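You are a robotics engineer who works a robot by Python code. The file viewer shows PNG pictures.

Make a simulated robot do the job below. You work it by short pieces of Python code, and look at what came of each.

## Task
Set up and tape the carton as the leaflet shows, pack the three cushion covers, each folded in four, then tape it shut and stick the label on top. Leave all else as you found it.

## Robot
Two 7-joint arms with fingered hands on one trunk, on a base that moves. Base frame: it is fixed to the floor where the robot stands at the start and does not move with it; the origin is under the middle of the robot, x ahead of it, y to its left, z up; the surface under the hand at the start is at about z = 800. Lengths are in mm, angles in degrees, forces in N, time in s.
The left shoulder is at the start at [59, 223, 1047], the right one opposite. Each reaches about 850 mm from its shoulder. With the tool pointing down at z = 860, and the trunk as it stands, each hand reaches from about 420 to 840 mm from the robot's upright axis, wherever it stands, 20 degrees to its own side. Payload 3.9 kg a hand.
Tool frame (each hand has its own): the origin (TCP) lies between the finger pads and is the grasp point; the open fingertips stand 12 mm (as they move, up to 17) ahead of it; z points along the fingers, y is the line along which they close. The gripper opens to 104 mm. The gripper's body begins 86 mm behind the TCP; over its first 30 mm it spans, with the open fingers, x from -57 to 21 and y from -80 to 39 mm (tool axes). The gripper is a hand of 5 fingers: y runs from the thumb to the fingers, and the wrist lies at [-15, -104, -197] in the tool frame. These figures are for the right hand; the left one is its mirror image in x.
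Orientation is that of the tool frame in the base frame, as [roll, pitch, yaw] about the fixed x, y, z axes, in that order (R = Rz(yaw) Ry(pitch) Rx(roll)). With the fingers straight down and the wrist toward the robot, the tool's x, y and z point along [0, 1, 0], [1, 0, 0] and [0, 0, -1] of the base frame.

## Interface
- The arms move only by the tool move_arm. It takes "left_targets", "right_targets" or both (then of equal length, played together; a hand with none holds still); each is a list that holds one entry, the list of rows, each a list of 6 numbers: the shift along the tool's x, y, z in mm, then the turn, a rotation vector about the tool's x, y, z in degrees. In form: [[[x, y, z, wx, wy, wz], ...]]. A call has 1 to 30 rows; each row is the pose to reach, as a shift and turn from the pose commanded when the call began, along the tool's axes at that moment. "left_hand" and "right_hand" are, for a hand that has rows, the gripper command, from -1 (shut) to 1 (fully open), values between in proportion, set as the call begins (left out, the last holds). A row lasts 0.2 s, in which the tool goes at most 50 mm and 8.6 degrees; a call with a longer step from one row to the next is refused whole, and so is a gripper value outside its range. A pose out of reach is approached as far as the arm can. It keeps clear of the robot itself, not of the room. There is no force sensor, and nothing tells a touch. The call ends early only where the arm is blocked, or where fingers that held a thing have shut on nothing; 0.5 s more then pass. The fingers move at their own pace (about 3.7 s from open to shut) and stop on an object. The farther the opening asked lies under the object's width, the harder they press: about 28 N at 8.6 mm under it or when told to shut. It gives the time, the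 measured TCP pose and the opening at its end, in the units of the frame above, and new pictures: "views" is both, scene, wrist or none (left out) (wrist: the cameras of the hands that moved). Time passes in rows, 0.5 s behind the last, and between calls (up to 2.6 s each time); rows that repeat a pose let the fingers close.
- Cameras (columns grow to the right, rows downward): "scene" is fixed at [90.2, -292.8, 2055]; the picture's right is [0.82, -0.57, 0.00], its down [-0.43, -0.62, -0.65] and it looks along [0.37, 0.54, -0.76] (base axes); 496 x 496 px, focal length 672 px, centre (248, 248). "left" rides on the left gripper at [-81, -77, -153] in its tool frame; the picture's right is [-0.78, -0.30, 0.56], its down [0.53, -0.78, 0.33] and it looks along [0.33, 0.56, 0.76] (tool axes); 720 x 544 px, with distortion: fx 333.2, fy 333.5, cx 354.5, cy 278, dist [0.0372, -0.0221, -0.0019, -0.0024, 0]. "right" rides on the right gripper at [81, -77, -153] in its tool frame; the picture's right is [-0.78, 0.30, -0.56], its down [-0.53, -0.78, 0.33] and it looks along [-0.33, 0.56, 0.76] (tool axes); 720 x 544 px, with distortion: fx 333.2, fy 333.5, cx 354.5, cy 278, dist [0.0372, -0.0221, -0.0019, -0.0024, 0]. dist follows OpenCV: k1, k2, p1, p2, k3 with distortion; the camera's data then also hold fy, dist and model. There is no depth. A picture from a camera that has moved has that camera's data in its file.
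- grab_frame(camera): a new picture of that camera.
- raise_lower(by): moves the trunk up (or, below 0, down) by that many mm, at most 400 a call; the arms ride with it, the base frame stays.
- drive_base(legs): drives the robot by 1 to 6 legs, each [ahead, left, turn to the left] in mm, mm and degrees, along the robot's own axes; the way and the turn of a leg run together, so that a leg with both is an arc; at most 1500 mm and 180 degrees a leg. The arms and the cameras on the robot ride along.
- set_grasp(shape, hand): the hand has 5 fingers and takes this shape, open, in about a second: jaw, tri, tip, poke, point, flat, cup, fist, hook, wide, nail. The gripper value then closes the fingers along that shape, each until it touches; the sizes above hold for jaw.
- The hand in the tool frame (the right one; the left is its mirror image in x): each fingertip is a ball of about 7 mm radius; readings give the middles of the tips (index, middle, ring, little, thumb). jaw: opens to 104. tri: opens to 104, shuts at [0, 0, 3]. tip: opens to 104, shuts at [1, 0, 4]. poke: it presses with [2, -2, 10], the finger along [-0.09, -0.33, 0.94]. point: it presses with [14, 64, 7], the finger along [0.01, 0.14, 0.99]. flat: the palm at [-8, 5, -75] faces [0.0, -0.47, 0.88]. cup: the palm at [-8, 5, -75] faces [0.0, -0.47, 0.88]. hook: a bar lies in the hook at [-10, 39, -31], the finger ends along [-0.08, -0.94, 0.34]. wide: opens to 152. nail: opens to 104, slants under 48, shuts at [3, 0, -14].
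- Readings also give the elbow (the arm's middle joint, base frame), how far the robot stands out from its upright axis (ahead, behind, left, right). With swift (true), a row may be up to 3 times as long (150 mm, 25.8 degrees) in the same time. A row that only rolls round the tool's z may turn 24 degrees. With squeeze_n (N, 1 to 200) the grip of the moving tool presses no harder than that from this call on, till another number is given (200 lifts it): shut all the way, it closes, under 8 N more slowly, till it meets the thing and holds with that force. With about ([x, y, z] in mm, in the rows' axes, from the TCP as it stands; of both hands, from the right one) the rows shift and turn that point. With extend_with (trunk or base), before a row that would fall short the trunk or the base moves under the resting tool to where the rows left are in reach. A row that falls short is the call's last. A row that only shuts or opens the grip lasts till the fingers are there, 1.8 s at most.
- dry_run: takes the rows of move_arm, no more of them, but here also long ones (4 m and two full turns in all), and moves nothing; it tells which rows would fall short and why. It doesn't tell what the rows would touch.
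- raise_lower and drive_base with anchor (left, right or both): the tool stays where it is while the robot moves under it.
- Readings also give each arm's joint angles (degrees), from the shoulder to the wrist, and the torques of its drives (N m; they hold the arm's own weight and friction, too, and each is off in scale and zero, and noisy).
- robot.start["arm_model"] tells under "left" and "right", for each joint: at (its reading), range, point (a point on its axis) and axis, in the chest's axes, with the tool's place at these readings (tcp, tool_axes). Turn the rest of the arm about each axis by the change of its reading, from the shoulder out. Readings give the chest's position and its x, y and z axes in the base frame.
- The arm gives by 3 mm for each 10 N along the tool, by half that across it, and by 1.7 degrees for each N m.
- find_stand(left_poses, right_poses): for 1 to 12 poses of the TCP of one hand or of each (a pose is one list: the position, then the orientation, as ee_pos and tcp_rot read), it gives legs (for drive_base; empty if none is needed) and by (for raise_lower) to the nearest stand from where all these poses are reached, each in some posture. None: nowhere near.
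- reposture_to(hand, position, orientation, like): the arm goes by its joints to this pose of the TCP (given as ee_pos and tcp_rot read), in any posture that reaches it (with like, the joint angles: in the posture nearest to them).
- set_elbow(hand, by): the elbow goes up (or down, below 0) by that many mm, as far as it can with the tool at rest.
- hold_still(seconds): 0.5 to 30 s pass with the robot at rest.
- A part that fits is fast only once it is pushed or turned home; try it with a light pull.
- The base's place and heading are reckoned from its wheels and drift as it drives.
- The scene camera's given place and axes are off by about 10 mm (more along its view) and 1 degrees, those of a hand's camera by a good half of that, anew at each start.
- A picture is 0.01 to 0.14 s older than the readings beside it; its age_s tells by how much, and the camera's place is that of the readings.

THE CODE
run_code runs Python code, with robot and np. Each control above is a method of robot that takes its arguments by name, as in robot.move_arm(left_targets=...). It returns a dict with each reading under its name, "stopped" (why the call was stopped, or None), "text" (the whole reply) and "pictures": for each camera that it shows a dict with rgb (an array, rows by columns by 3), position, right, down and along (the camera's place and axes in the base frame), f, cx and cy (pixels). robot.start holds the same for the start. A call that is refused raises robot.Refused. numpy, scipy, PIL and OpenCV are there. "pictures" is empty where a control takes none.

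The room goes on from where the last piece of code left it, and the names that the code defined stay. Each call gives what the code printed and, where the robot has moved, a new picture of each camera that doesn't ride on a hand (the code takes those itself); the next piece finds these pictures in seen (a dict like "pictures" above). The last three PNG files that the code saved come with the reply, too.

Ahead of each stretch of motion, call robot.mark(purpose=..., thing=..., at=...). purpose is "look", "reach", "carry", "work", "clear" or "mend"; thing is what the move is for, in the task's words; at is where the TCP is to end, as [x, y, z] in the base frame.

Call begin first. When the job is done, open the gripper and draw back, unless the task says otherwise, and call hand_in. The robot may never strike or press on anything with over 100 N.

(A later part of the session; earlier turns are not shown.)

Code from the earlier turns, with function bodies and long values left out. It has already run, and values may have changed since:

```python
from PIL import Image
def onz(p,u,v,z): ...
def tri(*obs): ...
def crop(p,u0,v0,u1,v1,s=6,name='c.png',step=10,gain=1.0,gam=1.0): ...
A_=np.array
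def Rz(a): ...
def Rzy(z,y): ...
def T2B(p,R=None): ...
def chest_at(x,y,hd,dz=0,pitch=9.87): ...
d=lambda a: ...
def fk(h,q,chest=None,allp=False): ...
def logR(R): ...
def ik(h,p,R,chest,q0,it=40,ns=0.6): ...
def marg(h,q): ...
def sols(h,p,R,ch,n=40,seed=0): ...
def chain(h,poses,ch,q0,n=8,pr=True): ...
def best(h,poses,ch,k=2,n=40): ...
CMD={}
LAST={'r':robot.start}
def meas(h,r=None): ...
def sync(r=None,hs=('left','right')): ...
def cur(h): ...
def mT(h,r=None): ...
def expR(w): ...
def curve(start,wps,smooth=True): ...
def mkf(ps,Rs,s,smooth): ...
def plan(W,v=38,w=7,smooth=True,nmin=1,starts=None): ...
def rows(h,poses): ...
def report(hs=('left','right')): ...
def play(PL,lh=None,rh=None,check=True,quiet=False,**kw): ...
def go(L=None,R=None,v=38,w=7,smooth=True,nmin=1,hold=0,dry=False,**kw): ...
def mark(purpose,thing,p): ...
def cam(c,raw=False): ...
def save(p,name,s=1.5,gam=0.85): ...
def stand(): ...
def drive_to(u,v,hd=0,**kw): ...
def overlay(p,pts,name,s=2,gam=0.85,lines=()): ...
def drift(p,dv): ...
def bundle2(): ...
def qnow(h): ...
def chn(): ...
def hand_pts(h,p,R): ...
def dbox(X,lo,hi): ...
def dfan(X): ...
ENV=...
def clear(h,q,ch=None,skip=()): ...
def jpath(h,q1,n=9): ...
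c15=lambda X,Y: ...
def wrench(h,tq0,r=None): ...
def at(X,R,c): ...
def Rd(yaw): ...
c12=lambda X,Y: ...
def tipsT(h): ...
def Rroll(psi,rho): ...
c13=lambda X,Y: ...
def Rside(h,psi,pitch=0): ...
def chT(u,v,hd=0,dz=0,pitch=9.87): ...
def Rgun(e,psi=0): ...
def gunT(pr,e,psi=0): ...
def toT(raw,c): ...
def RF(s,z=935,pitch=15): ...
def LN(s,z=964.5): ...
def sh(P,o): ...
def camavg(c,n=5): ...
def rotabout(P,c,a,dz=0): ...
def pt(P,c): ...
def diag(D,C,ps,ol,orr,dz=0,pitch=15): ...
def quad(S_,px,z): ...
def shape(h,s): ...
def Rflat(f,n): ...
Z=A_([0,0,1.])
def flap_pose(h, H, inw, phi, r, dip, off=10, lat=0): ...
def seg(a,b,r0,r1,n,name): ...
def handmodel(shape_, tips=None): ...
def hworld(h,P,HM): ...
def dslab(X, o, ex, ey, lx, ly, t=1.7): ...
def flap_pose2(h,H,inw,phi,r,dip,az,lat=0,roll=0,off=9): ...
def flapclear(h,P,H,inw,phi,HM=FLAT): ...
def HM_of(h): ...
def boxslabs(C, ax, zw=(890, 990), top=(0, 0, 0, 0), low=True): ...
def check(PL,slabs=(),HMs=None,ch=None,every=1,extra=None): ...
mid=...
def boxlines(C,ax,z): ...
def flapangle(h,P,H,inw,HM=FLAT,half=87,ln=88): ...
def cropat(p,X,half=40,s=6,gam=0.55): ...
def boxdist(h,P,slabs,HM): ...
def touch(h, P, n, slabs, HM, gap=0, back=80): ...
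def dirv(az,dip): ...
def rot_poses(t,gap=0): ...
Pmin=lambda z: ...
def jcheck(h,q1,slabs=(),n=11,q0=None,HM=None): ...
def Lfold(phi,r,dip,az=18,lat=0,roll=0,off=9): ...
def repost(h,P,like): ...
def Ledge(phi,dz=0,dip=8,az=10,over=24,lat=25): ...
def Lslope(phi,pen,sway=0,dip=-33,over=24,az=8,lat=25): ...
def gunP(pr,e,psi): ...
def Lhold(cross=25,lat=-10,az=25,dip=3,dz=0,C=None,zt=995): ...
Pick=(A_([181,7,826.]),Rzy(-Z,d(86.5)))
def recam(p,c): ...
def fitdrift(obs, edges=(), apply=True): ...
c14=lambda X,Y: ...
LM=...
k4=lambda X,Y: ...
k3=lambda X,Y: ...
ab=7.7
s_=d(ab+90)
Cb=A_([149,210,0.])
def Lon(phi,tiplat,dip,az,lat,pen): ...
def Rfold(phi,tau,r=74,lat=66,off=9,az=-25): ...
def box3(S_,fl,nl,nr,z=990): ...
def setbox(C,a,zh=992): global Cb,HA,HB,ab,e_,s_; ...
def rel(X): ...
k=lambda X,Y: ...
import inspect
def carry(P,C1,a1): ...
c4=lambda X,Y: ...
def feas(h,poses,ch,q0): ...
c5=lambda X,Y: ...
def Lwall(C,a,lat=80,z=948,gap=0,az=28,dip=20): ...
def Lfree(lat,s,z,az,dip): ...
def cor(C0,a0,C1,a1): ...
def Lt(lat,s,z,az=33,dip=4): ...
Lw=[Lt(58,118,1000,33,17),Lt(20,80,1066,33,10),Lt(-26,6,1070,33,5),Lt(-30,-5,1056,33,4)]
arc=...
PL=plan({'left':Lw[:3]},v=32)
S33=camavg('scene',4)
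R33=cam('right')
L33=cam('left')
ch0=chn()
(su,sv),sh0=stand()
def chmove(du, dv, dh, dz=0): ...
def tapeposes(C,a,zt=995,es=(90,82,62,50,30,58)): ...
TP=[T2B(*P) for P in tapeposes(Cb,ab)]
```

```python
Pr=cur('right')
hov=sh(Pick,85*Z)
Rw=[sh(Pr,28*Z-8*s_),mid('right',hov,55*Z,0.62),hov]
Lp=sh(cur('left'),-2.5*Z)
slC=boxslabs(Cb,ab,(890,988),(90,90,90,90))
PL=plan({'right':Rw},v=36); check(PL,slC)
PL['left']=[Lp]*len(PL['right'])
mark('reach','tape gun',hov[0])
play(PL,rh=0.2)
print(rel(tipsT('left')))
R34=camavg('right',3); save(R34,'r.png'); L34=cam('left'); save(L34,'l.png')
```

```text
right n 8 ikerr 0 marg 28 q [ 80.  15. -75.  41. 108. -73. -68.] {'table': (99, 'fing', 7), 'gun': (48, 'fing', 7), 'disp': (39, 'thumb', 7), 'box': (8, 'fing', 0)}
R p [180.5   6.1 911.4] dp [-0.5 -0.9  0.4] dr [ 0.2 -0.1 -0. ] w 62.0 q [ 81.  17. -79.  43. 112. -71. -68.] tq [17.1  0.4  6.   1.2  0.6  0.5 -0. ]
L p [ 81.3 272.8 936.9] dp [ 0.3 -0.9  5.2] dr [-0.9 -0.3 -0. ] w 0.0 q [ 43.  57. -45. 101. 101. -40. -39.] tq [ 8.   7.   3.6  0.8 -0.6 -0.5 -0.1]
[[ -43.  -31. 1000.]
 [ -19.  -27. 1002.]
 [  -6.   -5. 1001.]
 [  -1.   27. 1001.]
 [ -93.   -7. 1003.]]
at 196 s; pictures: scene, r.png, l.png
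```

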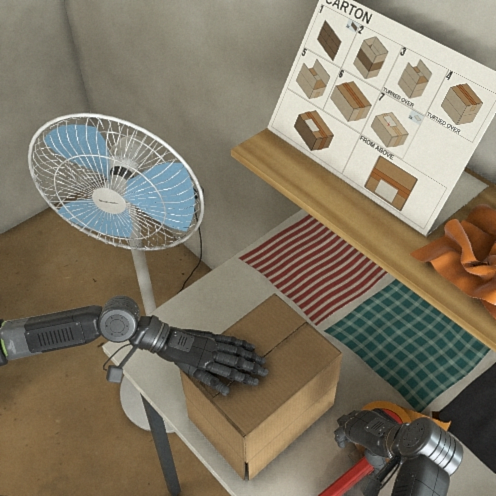

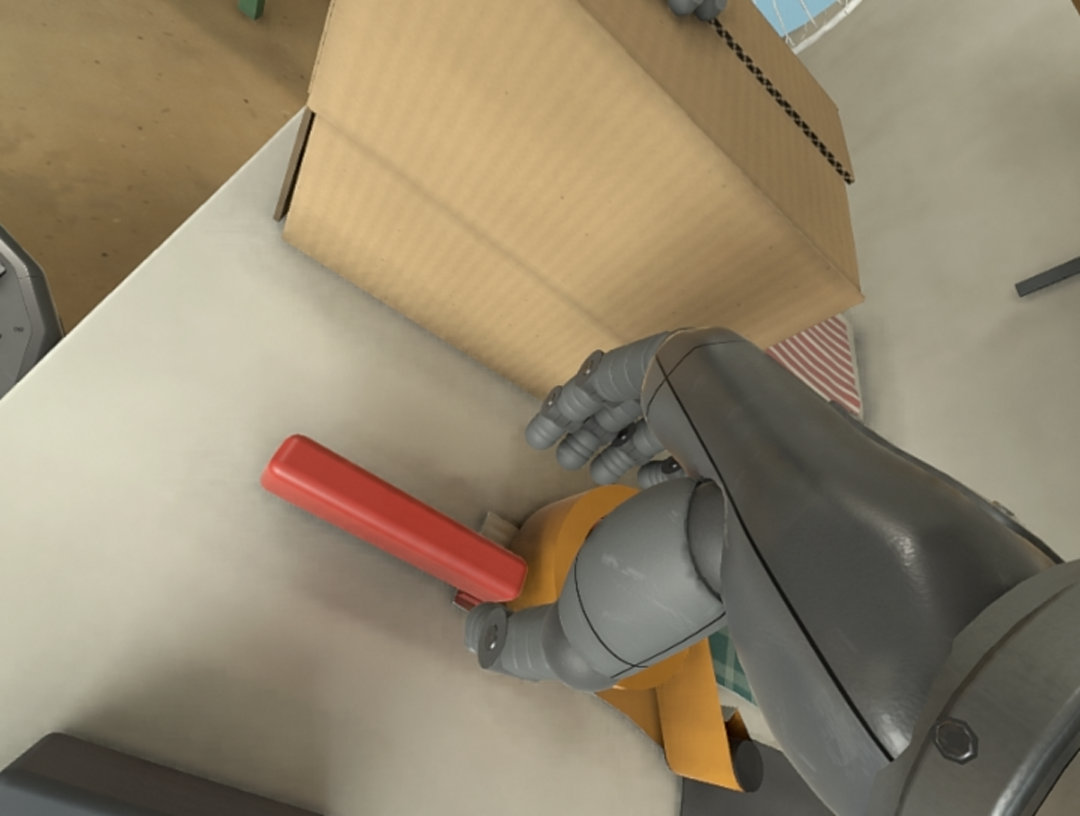

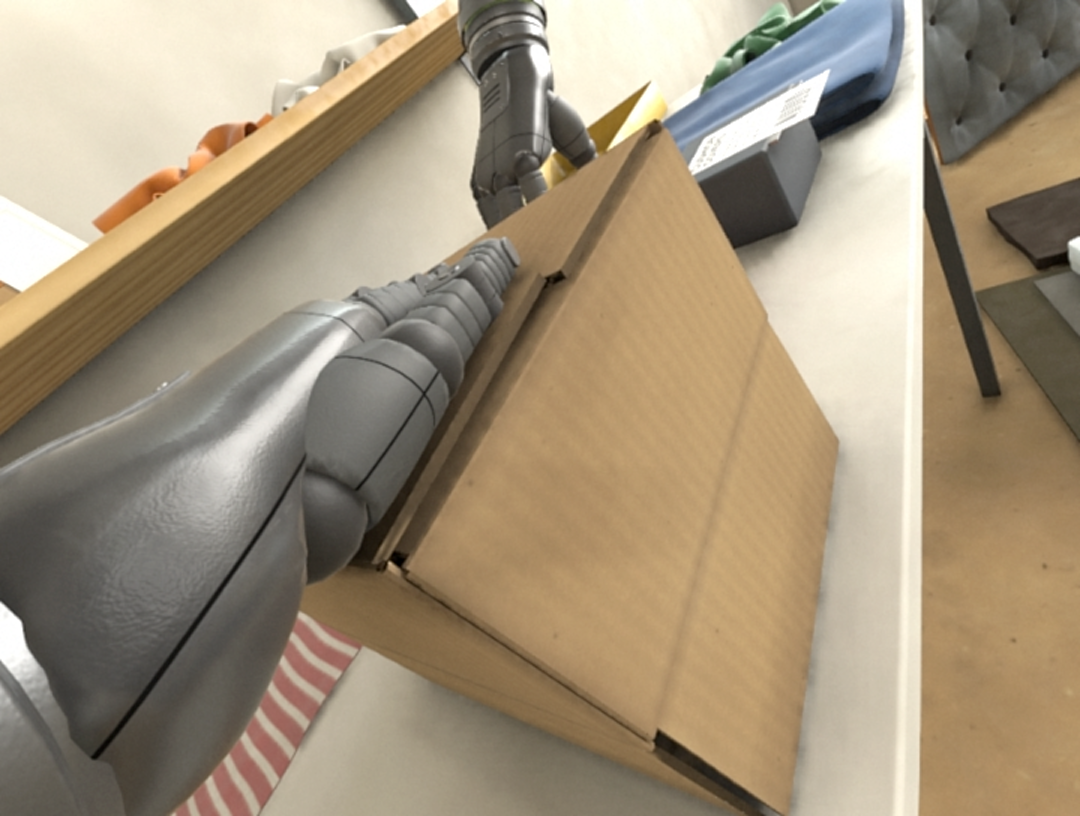

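```python
dpL=mT('left')[0]-cur('left')[0]; keepL=cur('left'); keepR=cur('right')
mark('reach','tape gun',hov[0])
r=drive_to(su+12,sv-12,sh0+7,anchor='both')
report()
print('left moved',(mT('left')[0]-keepL[0]-dpL).round(1))
R35=camavg('right',4); save(R35,'r.png',2); S35=camavg('scene',4)
C,a=box3(S35,c4(500,134),c4(121,426),c4(381,707),992)
crop(S35,150,260,370,460,4,'s.png',gam=0.8)
print(LM)
```

```text
stand (array([-415.6,   78.2]), np.float64(6.8)) None
L p [ 80.3 273.8 936. ] dp [0. 0. 0.] dr [0. 0. 0.] w 96.0 q [ 48.  49. -48.  96. 101. -44. -42.] tq [ 9.7  4.9  3.8  1.5 -0.2 -0.5 -0. ]
R p [180.3   7.  910.9] dp [0. 0. 0.] dr [0. 0. 0.] w 62.0 q [ 80.  31. -81.  61. 110. -66. -58.] tq [15.7  0.7  7.4  0.8  0.5  0.6 -0. ]
left moved [-1.   0.9 -0.9]
fl,nl,nr [278. 326. 992.] [ 38. 322. 992.] [ 35. 140. 992.] C [156.5 232.9 992. ] ang 1.0 -1.1 len 241.0 182.0
{'knob': array([286.9,  29. , 856.4]), 'rol': array([388. , -35.2, 855. ]), 'tooth': array([378.1,  -9.1, 855.2]), 'grfr': array([670.36,   3.98, 802.73]), 'gyfl': array([669.46, -15.79, 802.57]), 'K': array([385.81, 570.4 , 803.51]), 'T': array([  1.45, 583.09, 800.58])}
at 198 s; pictures: scene, r.png, s.png
```

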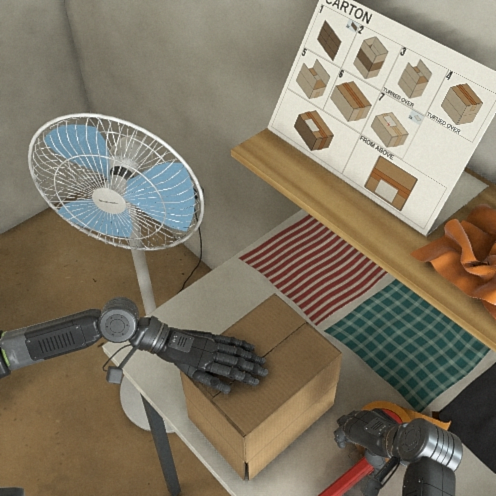

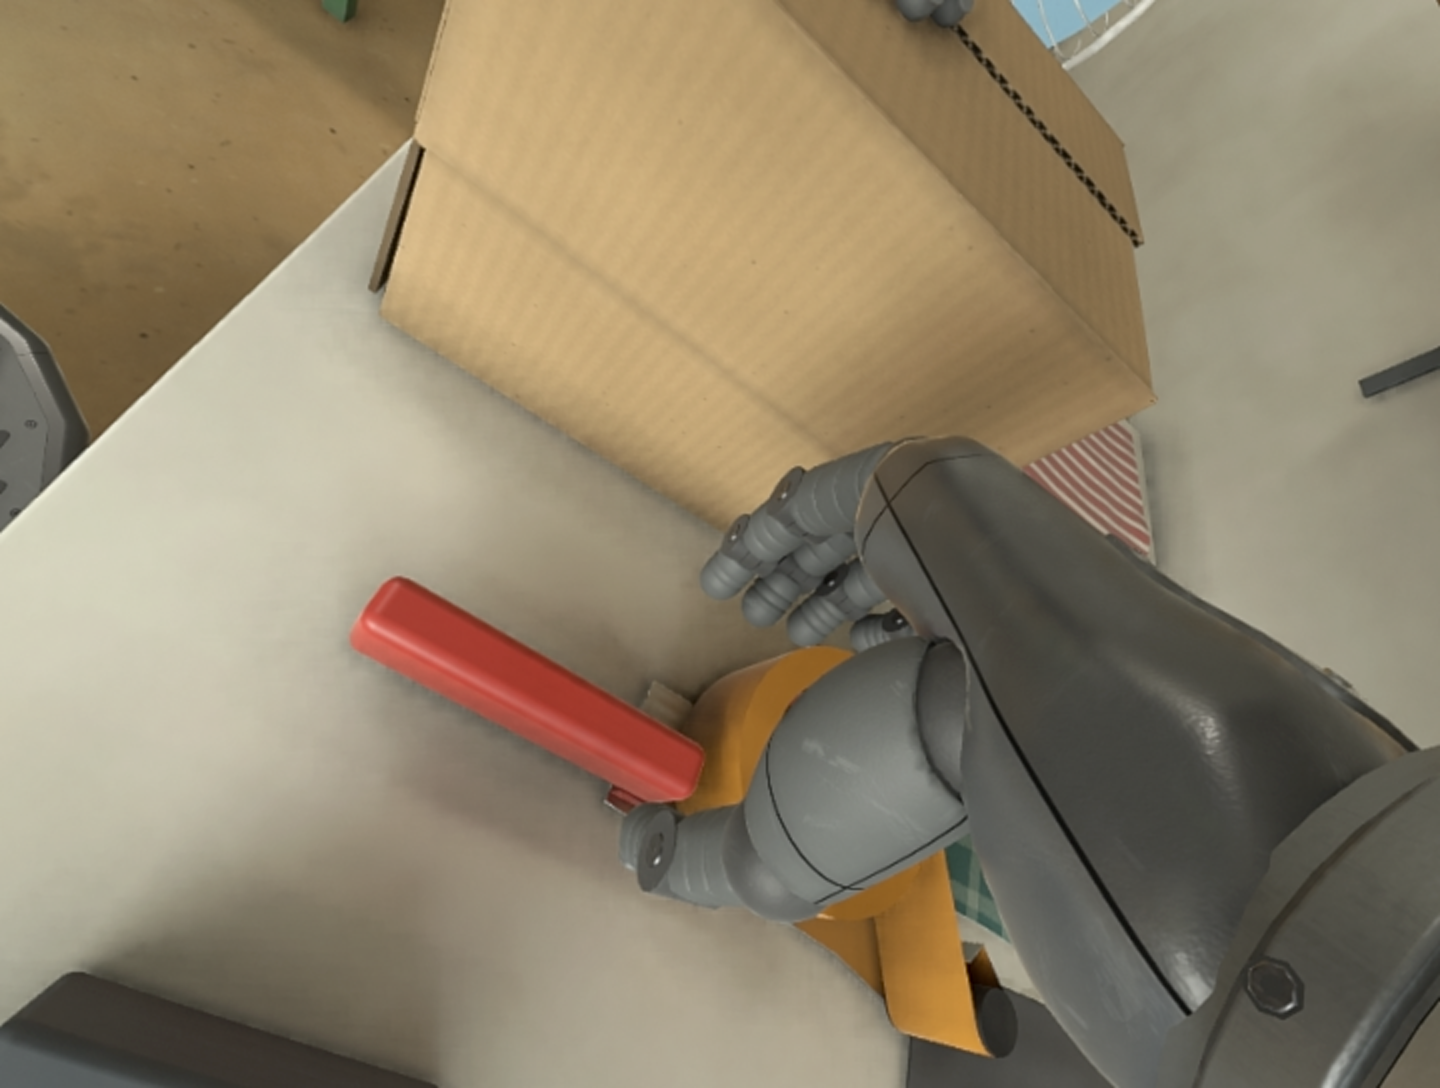

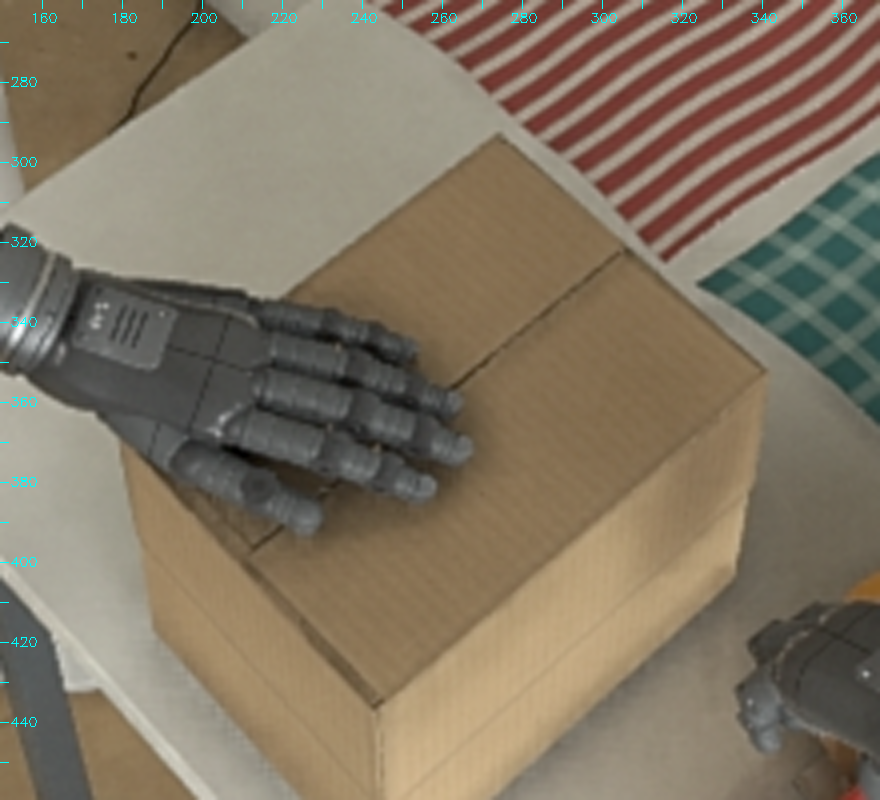

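```python
CMD['left']=T2B(*keepL)
h2=lambda X,Y:(X/2-.25,Y/2-.25)
for n,px,z in (('tail top mid',(382,598),845),('front top mid',(690,770),845),('tail bottom right',(352,640),815),('roller top',(997,1021),855),('roller bottom near',(893,1025),803),('tooth',(980,947),855)):
    print(n,onz(R35,*h2(*px),z).round(1))
print('fr',tri((R35,*h2(1155,400)),(S35,*c4(766,371))),'seam far',tri((R35,*h2(1141,243)),(S35,*c4(626,249))),'fl',tri((R35,*h2(1124,146)),(S35,*c4(500,134))))
Q=quad(S35,[c4(500,134),c4(121,426),c4(381,707),c4(766,371)],992)
print('seam',onz(S35,*c4(626,249),995),onz(S35,*c4(252,552),995))
hd_=d(-2.8); hs_=d(87.2); H0=A_([97.5,13.2,0]); H1=A_([223,7,0.])
ln=[[H0+a*hs_+z*Z,H1+a*hs_+z*Z] for a in(-9,9) for z in(813,845)]+[[H+(-9)*hs_+813*Z,H+9*hs_+813*Z,H+9*hs_+845*Z,H-9*hs_+845*Z,H-9*hs_+813*Z] for H in(H0,H1)]
im=overlay(R35,{},None,3,lines=ln); Image.fromarray(im[750:1632,450:1650]).save('o.png')
```

```text
tail top mid [ 95.1  14.5 845. ]
front top mid [217.2   6.4 845. ]
tail bottom right [ 94.2   7.4 815. ]
roller top [382.6 -36.  855. ]
roller bottom near [379.4 -46.5 803. ]
tooth [370.6 -11.9 855. ]
fr (array([273.4, 143.9, 992.4]), [0.7, 0.7]) seam far (array([271.7, 233.3, 996.7]), [1.1, 1.1]) fl (array([275.5, 324.6, 994.9]), [1.4, 1.4])
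corners [[278.0, 326.0], [38.0, 322.0], [35.0, 140.0], [274.0, 144.0]] c [156. 233.] sides [241. 182. 240. 182.] dirs [-179.   -91.1    0.9   88.7] angles [87.6 92.1 88.  92.3]
seam [273.71 233.76 995.  ] [ 40.11 230.83 995.  ]
at 198 s; pictures: o.png
```

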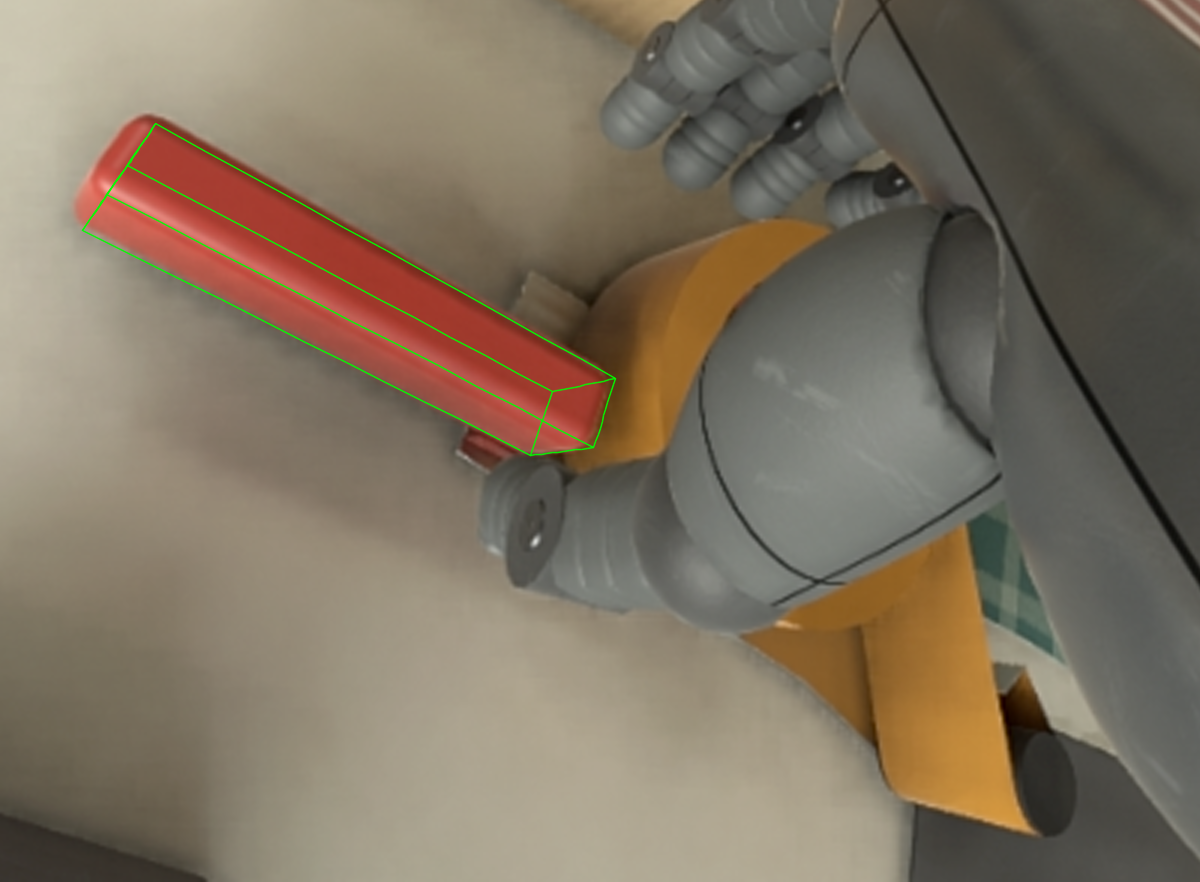

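```python
Pick2=(A_([177.,8.5,826.5]),Rzy(-Z,d(86.8)))
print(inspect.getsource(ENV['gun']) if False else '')
PL=plan({'right':[Pick2]},v=24); check(PL)
X=hworld('right',Pick2,HM_of('right')); rr=HM_of('right')[2]
dr=np.hypot(np.maximum(np.hypot(X[:,0]-283,X[:,1]-28)-53.5,0),np.maximum(X[:,2]-857,0))-rr; print('roll clearance',dr.min().round(1),X[dr.argmin()].round())
mark('reach','tape gun',Pick2[0])
if dr.min()>1:
    play(PL)
    go(R=Pick2,rh=-1,squeeze_n=200,hold=2)
    print(LAST['r']['right_fingertips'])
    R36=camavg('right',3); save(R36,'r.png',2)
```

```text
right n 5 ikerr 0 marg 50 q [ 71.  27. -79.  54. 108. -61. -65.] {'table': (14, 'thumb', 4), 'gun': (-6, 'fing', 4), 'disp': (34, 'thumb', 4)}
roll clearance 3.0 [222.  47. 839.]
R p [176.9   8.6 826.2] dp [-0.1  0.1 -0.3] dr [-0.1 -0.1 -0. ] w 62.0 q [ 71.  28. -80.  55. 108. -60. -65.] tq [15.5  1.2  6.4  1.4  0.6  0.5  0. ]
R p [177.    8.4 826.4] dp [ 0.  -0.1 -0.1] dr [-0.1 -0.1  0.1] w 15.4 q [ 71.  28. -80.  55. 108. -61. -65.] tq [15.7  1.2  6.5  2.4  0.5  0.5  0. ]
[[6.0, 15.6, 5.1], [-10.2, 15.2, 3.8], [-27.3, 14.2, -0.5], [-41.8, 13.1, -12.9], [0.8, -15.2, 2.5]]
at 203 s; pictures: scene, r.png
```

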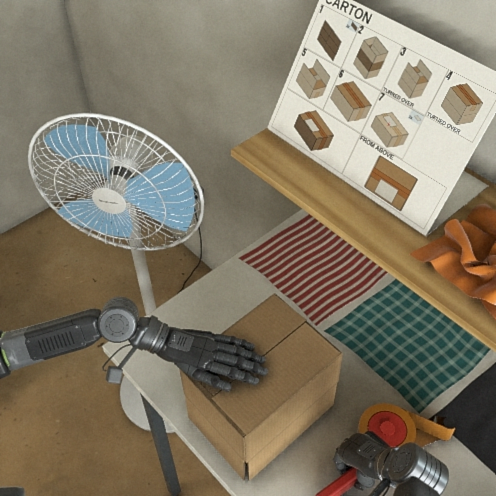

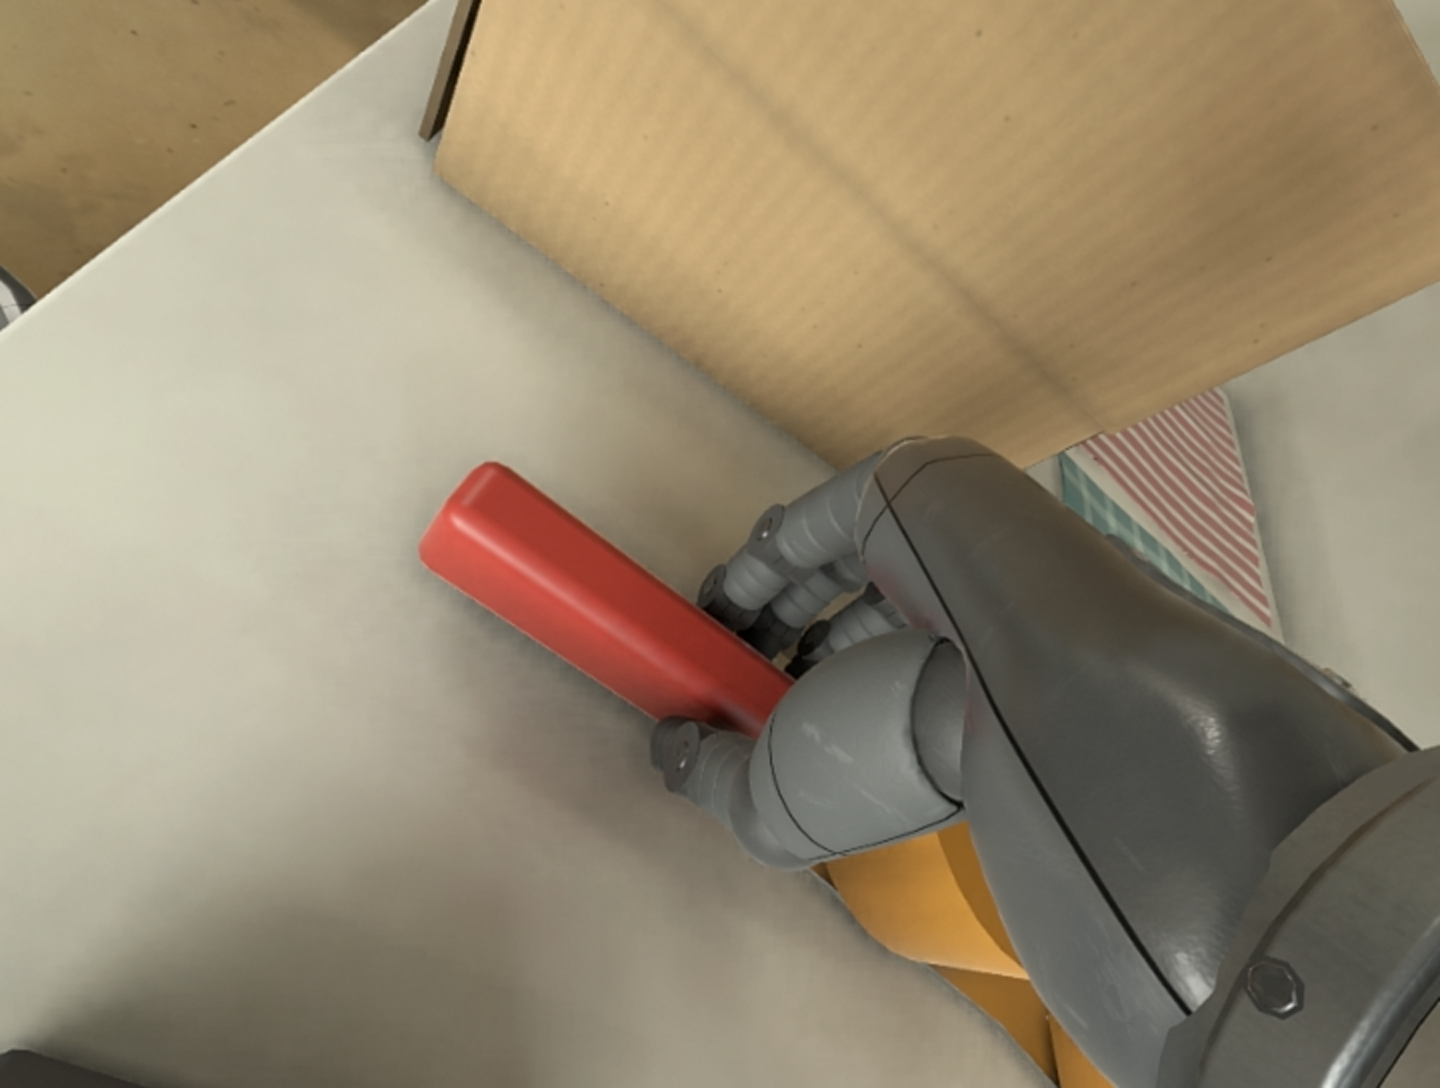

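```python
S36=camavg('scene',4)
mark('carry','tape gun',Pick2[0]+30*Z)
go(R=sh(Pick2,30*Z),v=10)
print(LAST['r']['right_fingertips'])
R37=camavg('right',3); S37=camavg('scene',4)
Image.fromarray(np.hstack([crop(R36,180,190,560,544,2,None),crop(R37,180,190,560,544,2,None)])).save('r.png')
Image.fromarray(np.hstack([crop(S36,320,376,470,496,5,None),crop(S37,320,376,470,496,5,None)])).save('s.png')
```

```text
R p [177.1   8.7 856.3] dp [ 0.1  0.2 -0.2] dr [-0.3  0.1  0.1] w 15.3 q [ 75.  29. -81.  58. 110. -62. -62.] tq [17.   1.   7.9  2.   0.6  1.  -0.1]
[[6.0, 15.6, 5.1], [-11.1, 15.2, 4.2], [-26.4, 14.2, 0.4], [-41.7, 14.4, -12.2], [0.9, -15.4, 2.1]]
at 205 s; pictures: scene, r.png, s.png
```

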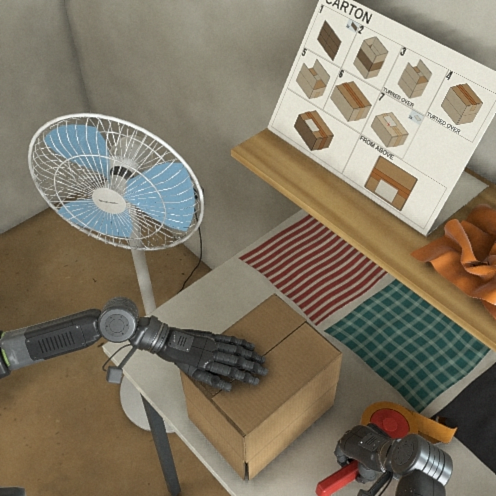

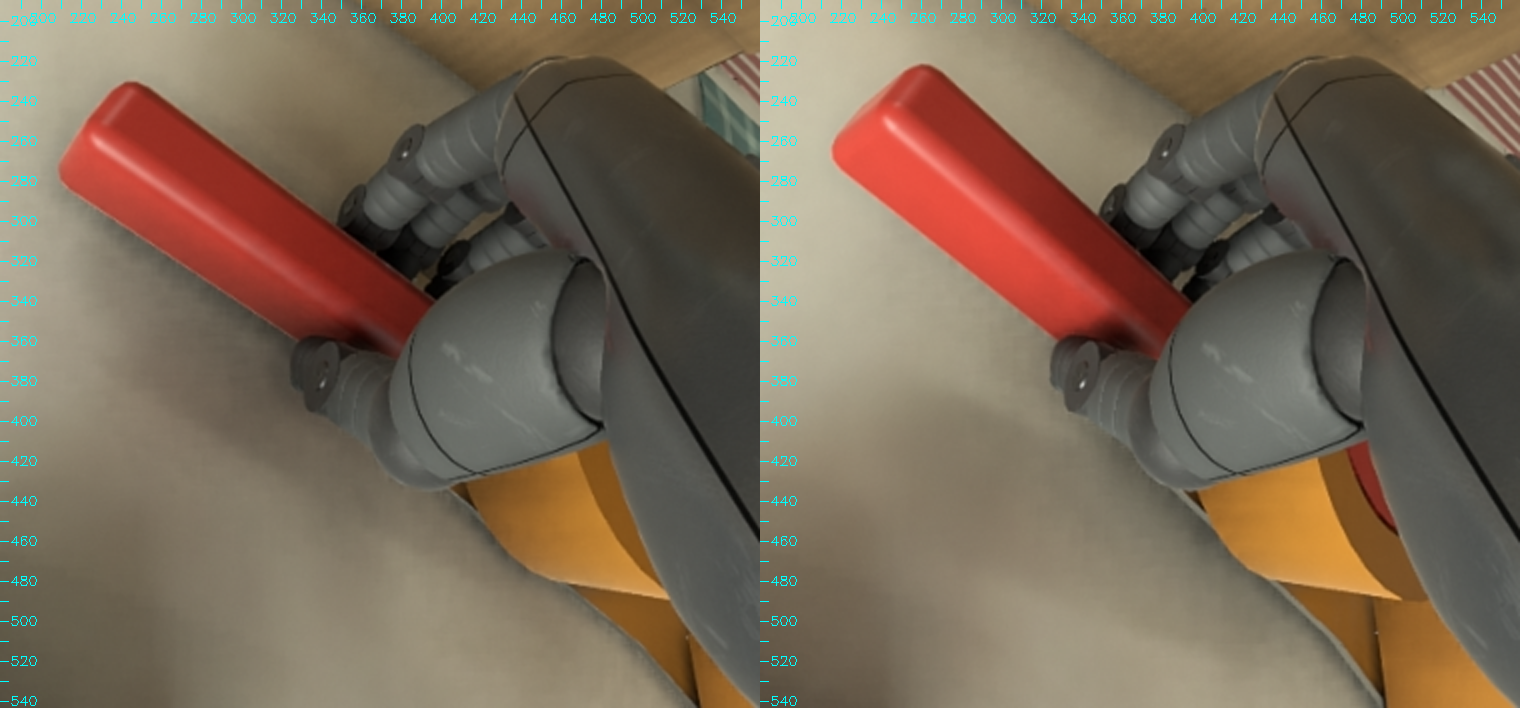

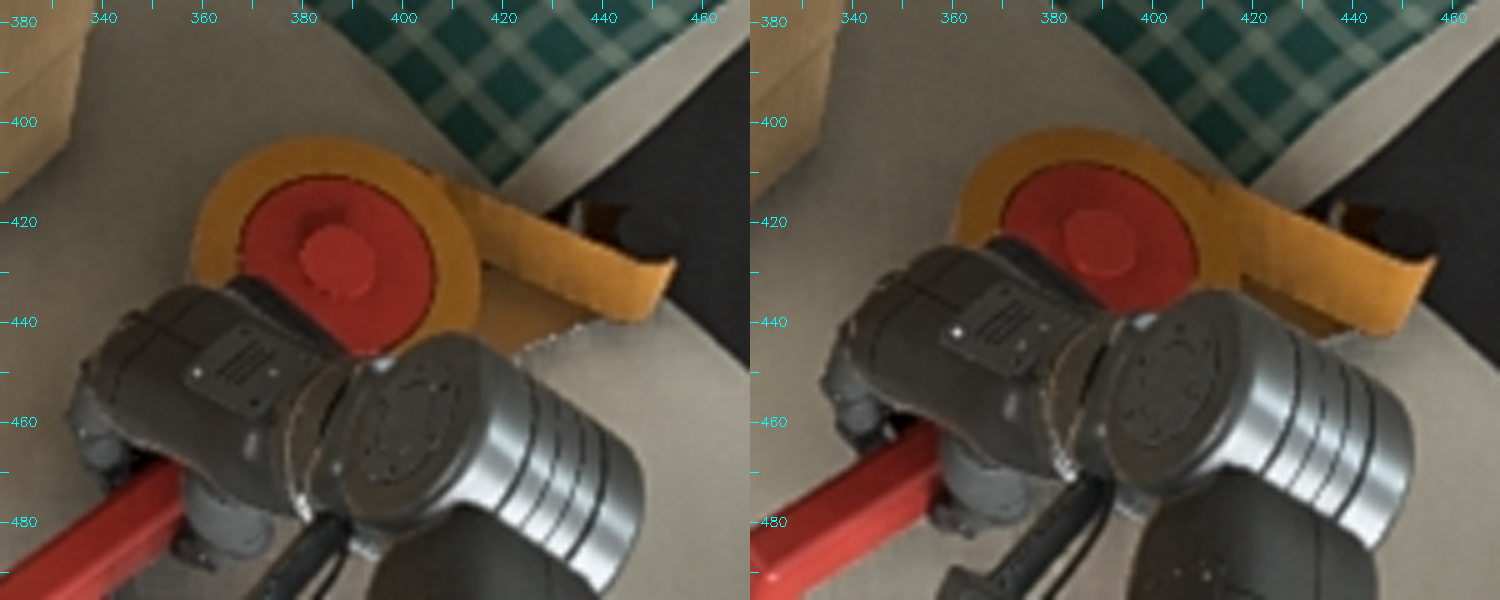

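```python
def Mrho(rho): c,s=np.cos(np.radians(rho)),np.sin(np.radians(rho)); return A_([[-1,0,0],[0,c,s],[0,s,-c]])
hb=A_([-10,23.4,-45.9])
def hookT(rho,gx=-213): M=Mrho(rho); return A_([gx,30,0])-M@hb,M
def gunH(pr,e,psi,rho=30): t,M=hookT(rho); G=Rgun(e,psi); return (A_(pr,float)+G@t,G@M)
def flatH(hc,psi,rho=30):
    G=Rz(psi); t,M=hookT(rho); return (A_(hc,float)+G@(t-A_([-213,30,0])),G@M)
ch0=chn(); (su,sv),sh0=stand()
print('pick')
for psi in (0,-10,-20,-30):
    P=flatH([-38,35,829],psi); q,w,m=chain('right',[T2B(*P)],ch0,qnow('right'),pr=True)
def strokeH(C,a,rho,zt=995,es=(86,82,62,50,42,60)):
    e=d(a); C=A_([C[0],C[1],0.])
    pr=[C+132*e+(zt-50)*Z,C+132*e+zt*Z,C+120*e+(zt+12)*Z,C-120*e+(zt+12)*Z,C-132*e+(zt-50)*Z,C-132*e+(zt-50)*Z]
    return [gunH(p,e_i,a,rho) for p,e_i in zip(pr,es)]
for rho in (30,55):
  for du,dv,dh,dz in ((0,0,0,0),(-40,80,0,0),(-60,140,0,0),(-60,0,10,0),(-40,80,0,-100)):
    ch=chmove(du,dv,dh,dz); TP=[T2B(*P) for P in strokeH(Cb,ab,rho)]
    q1,e1=ik('right',*TP[0],ch,[80,10,-80,55,50,-20,90],80); q=q1; o=[]
    for P in TP[1:]:
        q,w,m=chain('right',[P],ch,q,n=4,pr=False); o.append((round(w),round(m)))
    ql,el=ik('left',*T2B(*cur('left')),ch,qnow('left'),40)
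    print(rho,du,dv,dh,dz,'P1',round(e1),q1.round(),o,q.round(),'L',round(el),round(marg('left',ql)))
```

```text
pick
right [-48.  38. 778.] err 0.0 marg 40 q [ 32.  50. -63.  99. 124. -36. -86.] elb [-221. -369.  993.] wr [ -33. -151.  896.]
right [-47.  39. 778.] err 0.0 marg 39 q [ 29.  53. -65. 105. 119. -22. -79.] elb [-234. -380.  997.] wr [ -65. -149.  896.]
right [-46.  41. 778.] err 0.0 marg 34 q [ 32.  55. -74. 110. 102.  -6. -57.] elb [-231. -388. 1011.] wr [ -97. -142.  896.]
right [-45.  42. 778.] err 0.0 marg 29 q [ 16.  51. -57. 115.  31. -11.   8.] elb [-277. -381.  973.] wr [-127. -129.  896.]
30 0 0 0 0 P1 0 [ 64. -12. -35.  55. -26. -28. 137.] [(0, 11), (0, 8), (0, 10), (0, 8), (0, 13)] [ 20.  -6. -62. 116. -76. -45. 140.] L 0 48
30 -40 80 0 0 P1 0 [ 65.  -2. -35.  56. -11. -23. 128.] [(0, 21), (0, 16), (0, 13), (0, 1), (0, 3)] [  0. -13. -37. 125. -45. -15. 103.] L 0 54
30 -60 140 0 0 P1 0 [ 66.   6. -37.  57.   1. -20. 122.] [(0, 29), (0, 24), (0, 12), (0, 12), (0, 14)] [  4.  -2. -31. 130. -35. -18. 105.] L 0 51
30 -60 0 10 0 P1 0 [ 67.  -3. -29.  48. -25. -23. 136.] [(0, 20), (0, 12), (0, 9), (0, 4), (0, 9)] [ 19.  -3. -47. 116. -74. -39. 139.] L 0 48
30 -40 80 0 -100 P1 0 [ 78.   1. -43.  55.   3. -30. 128.] [(0, 23), (0, 23), (0, 13), (0, 13), (0, 13)] [ 29.  -4. -47. 130. -42. -49. 113.] L 0 50
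55 0 0 0 0 P1 1 [ 75. -23. -45.  30. -51. -51. 172.] [(0, 0), (2, 0), (0, 2), (0, 6), (0, 8)] [ 33. -14. -74.  99. -90. -82. 154.] L 0 48
55 -40 80 0 0 P1 0 [ 70. -15. -32.  40. -54. -43. 162.] [(0, 8), (0, 0), (0, 7), (0, 2), (0, 6)] [ 30.  -2. -66. 111. -86. -74. 154.] L 0 54
55 -60 140 0 0 P1 0 [ 67.  -8. -29.  47. -49. -39. 155.] [(0, 14), (0, 3), (0, 10), (0, 0), (0, 4)] [ 32.   9. -63. 119. -80. -74. 155.] L 0 51
55 -60 0 10 0 P1 3 [ 77. -21.  -1.  22. -90. -38. 172.] [(0, 2), (11, 0), (0, 6), (0, 4), (0, 6)] [ 35.  -6. -63.  99. -88. -79. 155.] L 0 48
55 -40 80 0 -100 P1 0 [ 82. -13. -38.  39. -36. -48. 154.] [(0, 9), (0, 11), (0, 15), (0, 17), (0, 14)] [ 40.  -9. -61. 117. -74. -75. 137.] L 0 50
at 205 s; pictures: none, as the robot has not moved
```

```python
Pe=(A_([-43.,36,827.5]),Rzy(-Z,d(90-9.5)))
Pm=(A_([100.,22,832]),Rzy(-Z,d(90-6)))
PL=plan({'right':[Pm,Pe]},v=28); check(PL,slC)
mark('carry','tape gun, handle out over the table edge for a full grip',Pe[0])
play(PL)
print(LAST['r']['right_fingertips'])
R38=camavg('right',3); S38=camavg('scene',4); L38=cam('left')
save(R38,'r.png'); save(L38,'l.png')
```

```text
right n 10 ikerr 0 marg 28 q [ 67.  49. -90. 116.  70. -44.  -6.] {'table': (15, 'fing', 6), 'gun': (-8, 'thumb', 3), 'disp': (44, 'thumb', 0), 'box': (58, 'fing', 6)}
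R p [-42.9  36.6 827.7] dp [0.1 0.6 0.2] dr [ 0. -0. -0.] w 15.4 q [ 70.  49. -94. 116.  71. -41.  -6.] tq [10.3  1.1  6.9  2.3  0.4  1.  -0. ]
[[6.0, 15.6, 5.1], [-10.7, 15.2, 3.4], [-26.4, 14.2, 0.4], [-41.7, 13.3, -12.5], [1.3, -15.7, 3.4]]
at 207 s; pictures: scene, r.png, l.png
```

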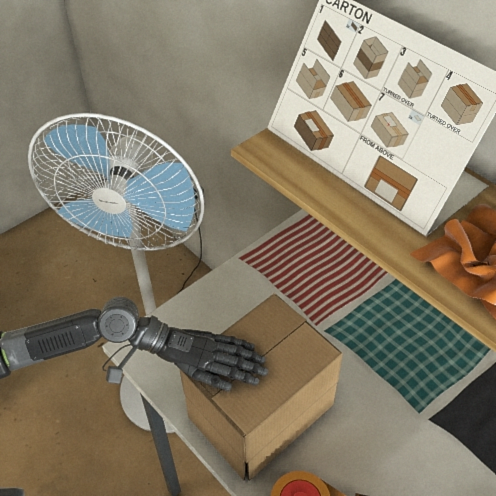

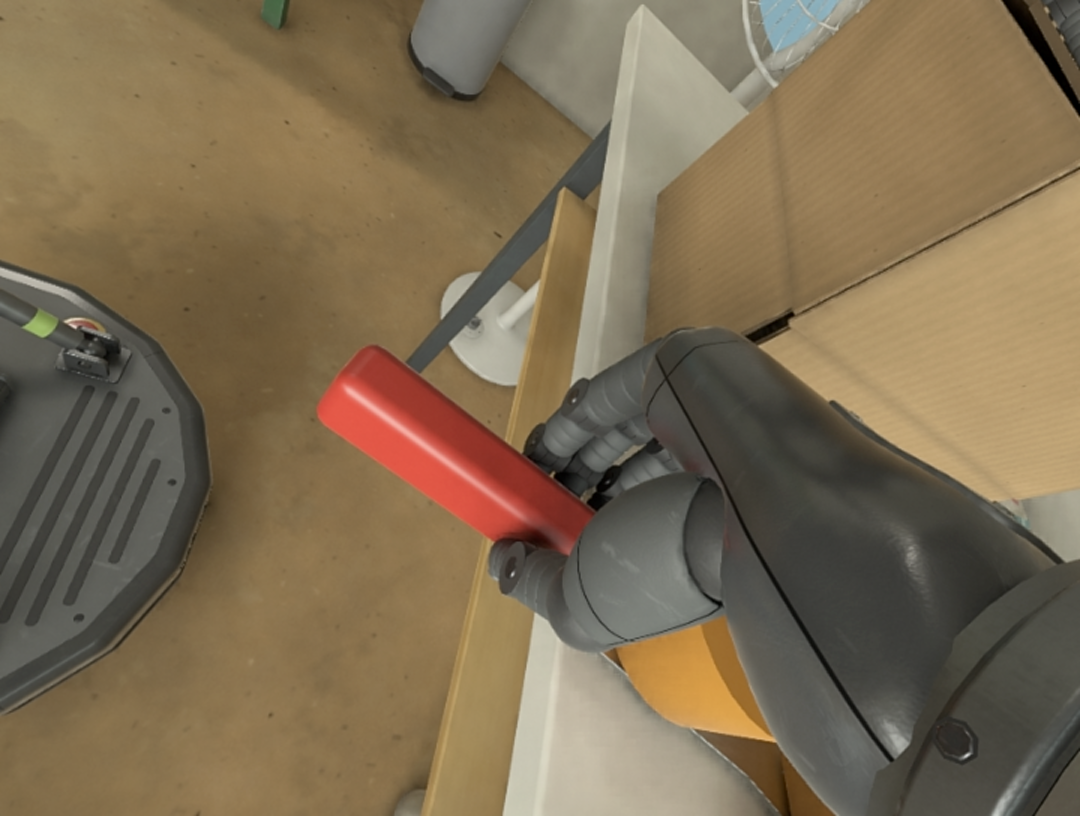

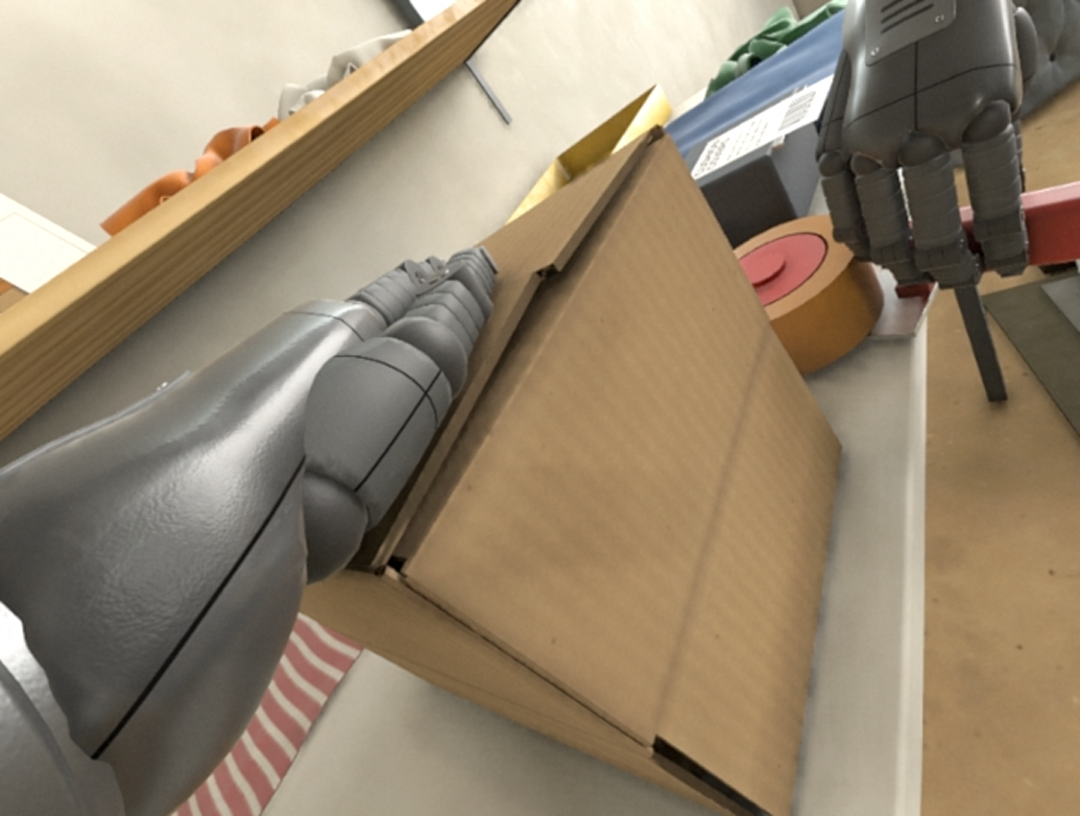

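```python
report(); print(rel(tipsT('left')))
print('B near tip',tri((L38,540/1.5,273/1.5),(S38,*c4(250,548))))
Image.fromarray(np.hstack([crop(L34,240,60,480,400,3,None),crop(L38,240,60,480,400,3,None)])).save('l.png')
crop(S38,150,260,370,460,4,'s.png',gam=0.8)
```

```text
L p [ 80.7 272.8 938. ] dp [-0.3 -0.9  6.3] dr [-1.3 -0.6  0.4] w 0.0 q [ 48.  49. -48.  96. 101. -44. -42.] tq [11.   5.   5.   1.8 -0.   0.  -0.1]
R p [-42.9  36.6 827.7] dp [0.1 0.6 0.2] dr [ 0. -0. -0.] w 15.4 q [ 70.  49. -94. 116.  71. -41.  -6.] tq [10.3  1.1  6.9  2.3  0.4  1.  -0. ]
[[ -44.  -29. 1004.]
 [ -18.  -27. 1004.]
 [  -6.   -5. 1004.]
 [  -2.   28. 1005.]
 [ -87.   -4. 1006.]]
B near tip (array([ 40.2, 231.9, 997.7]), [0.3, 0.3])
at 207 s; pictures: l.png, s.png
```

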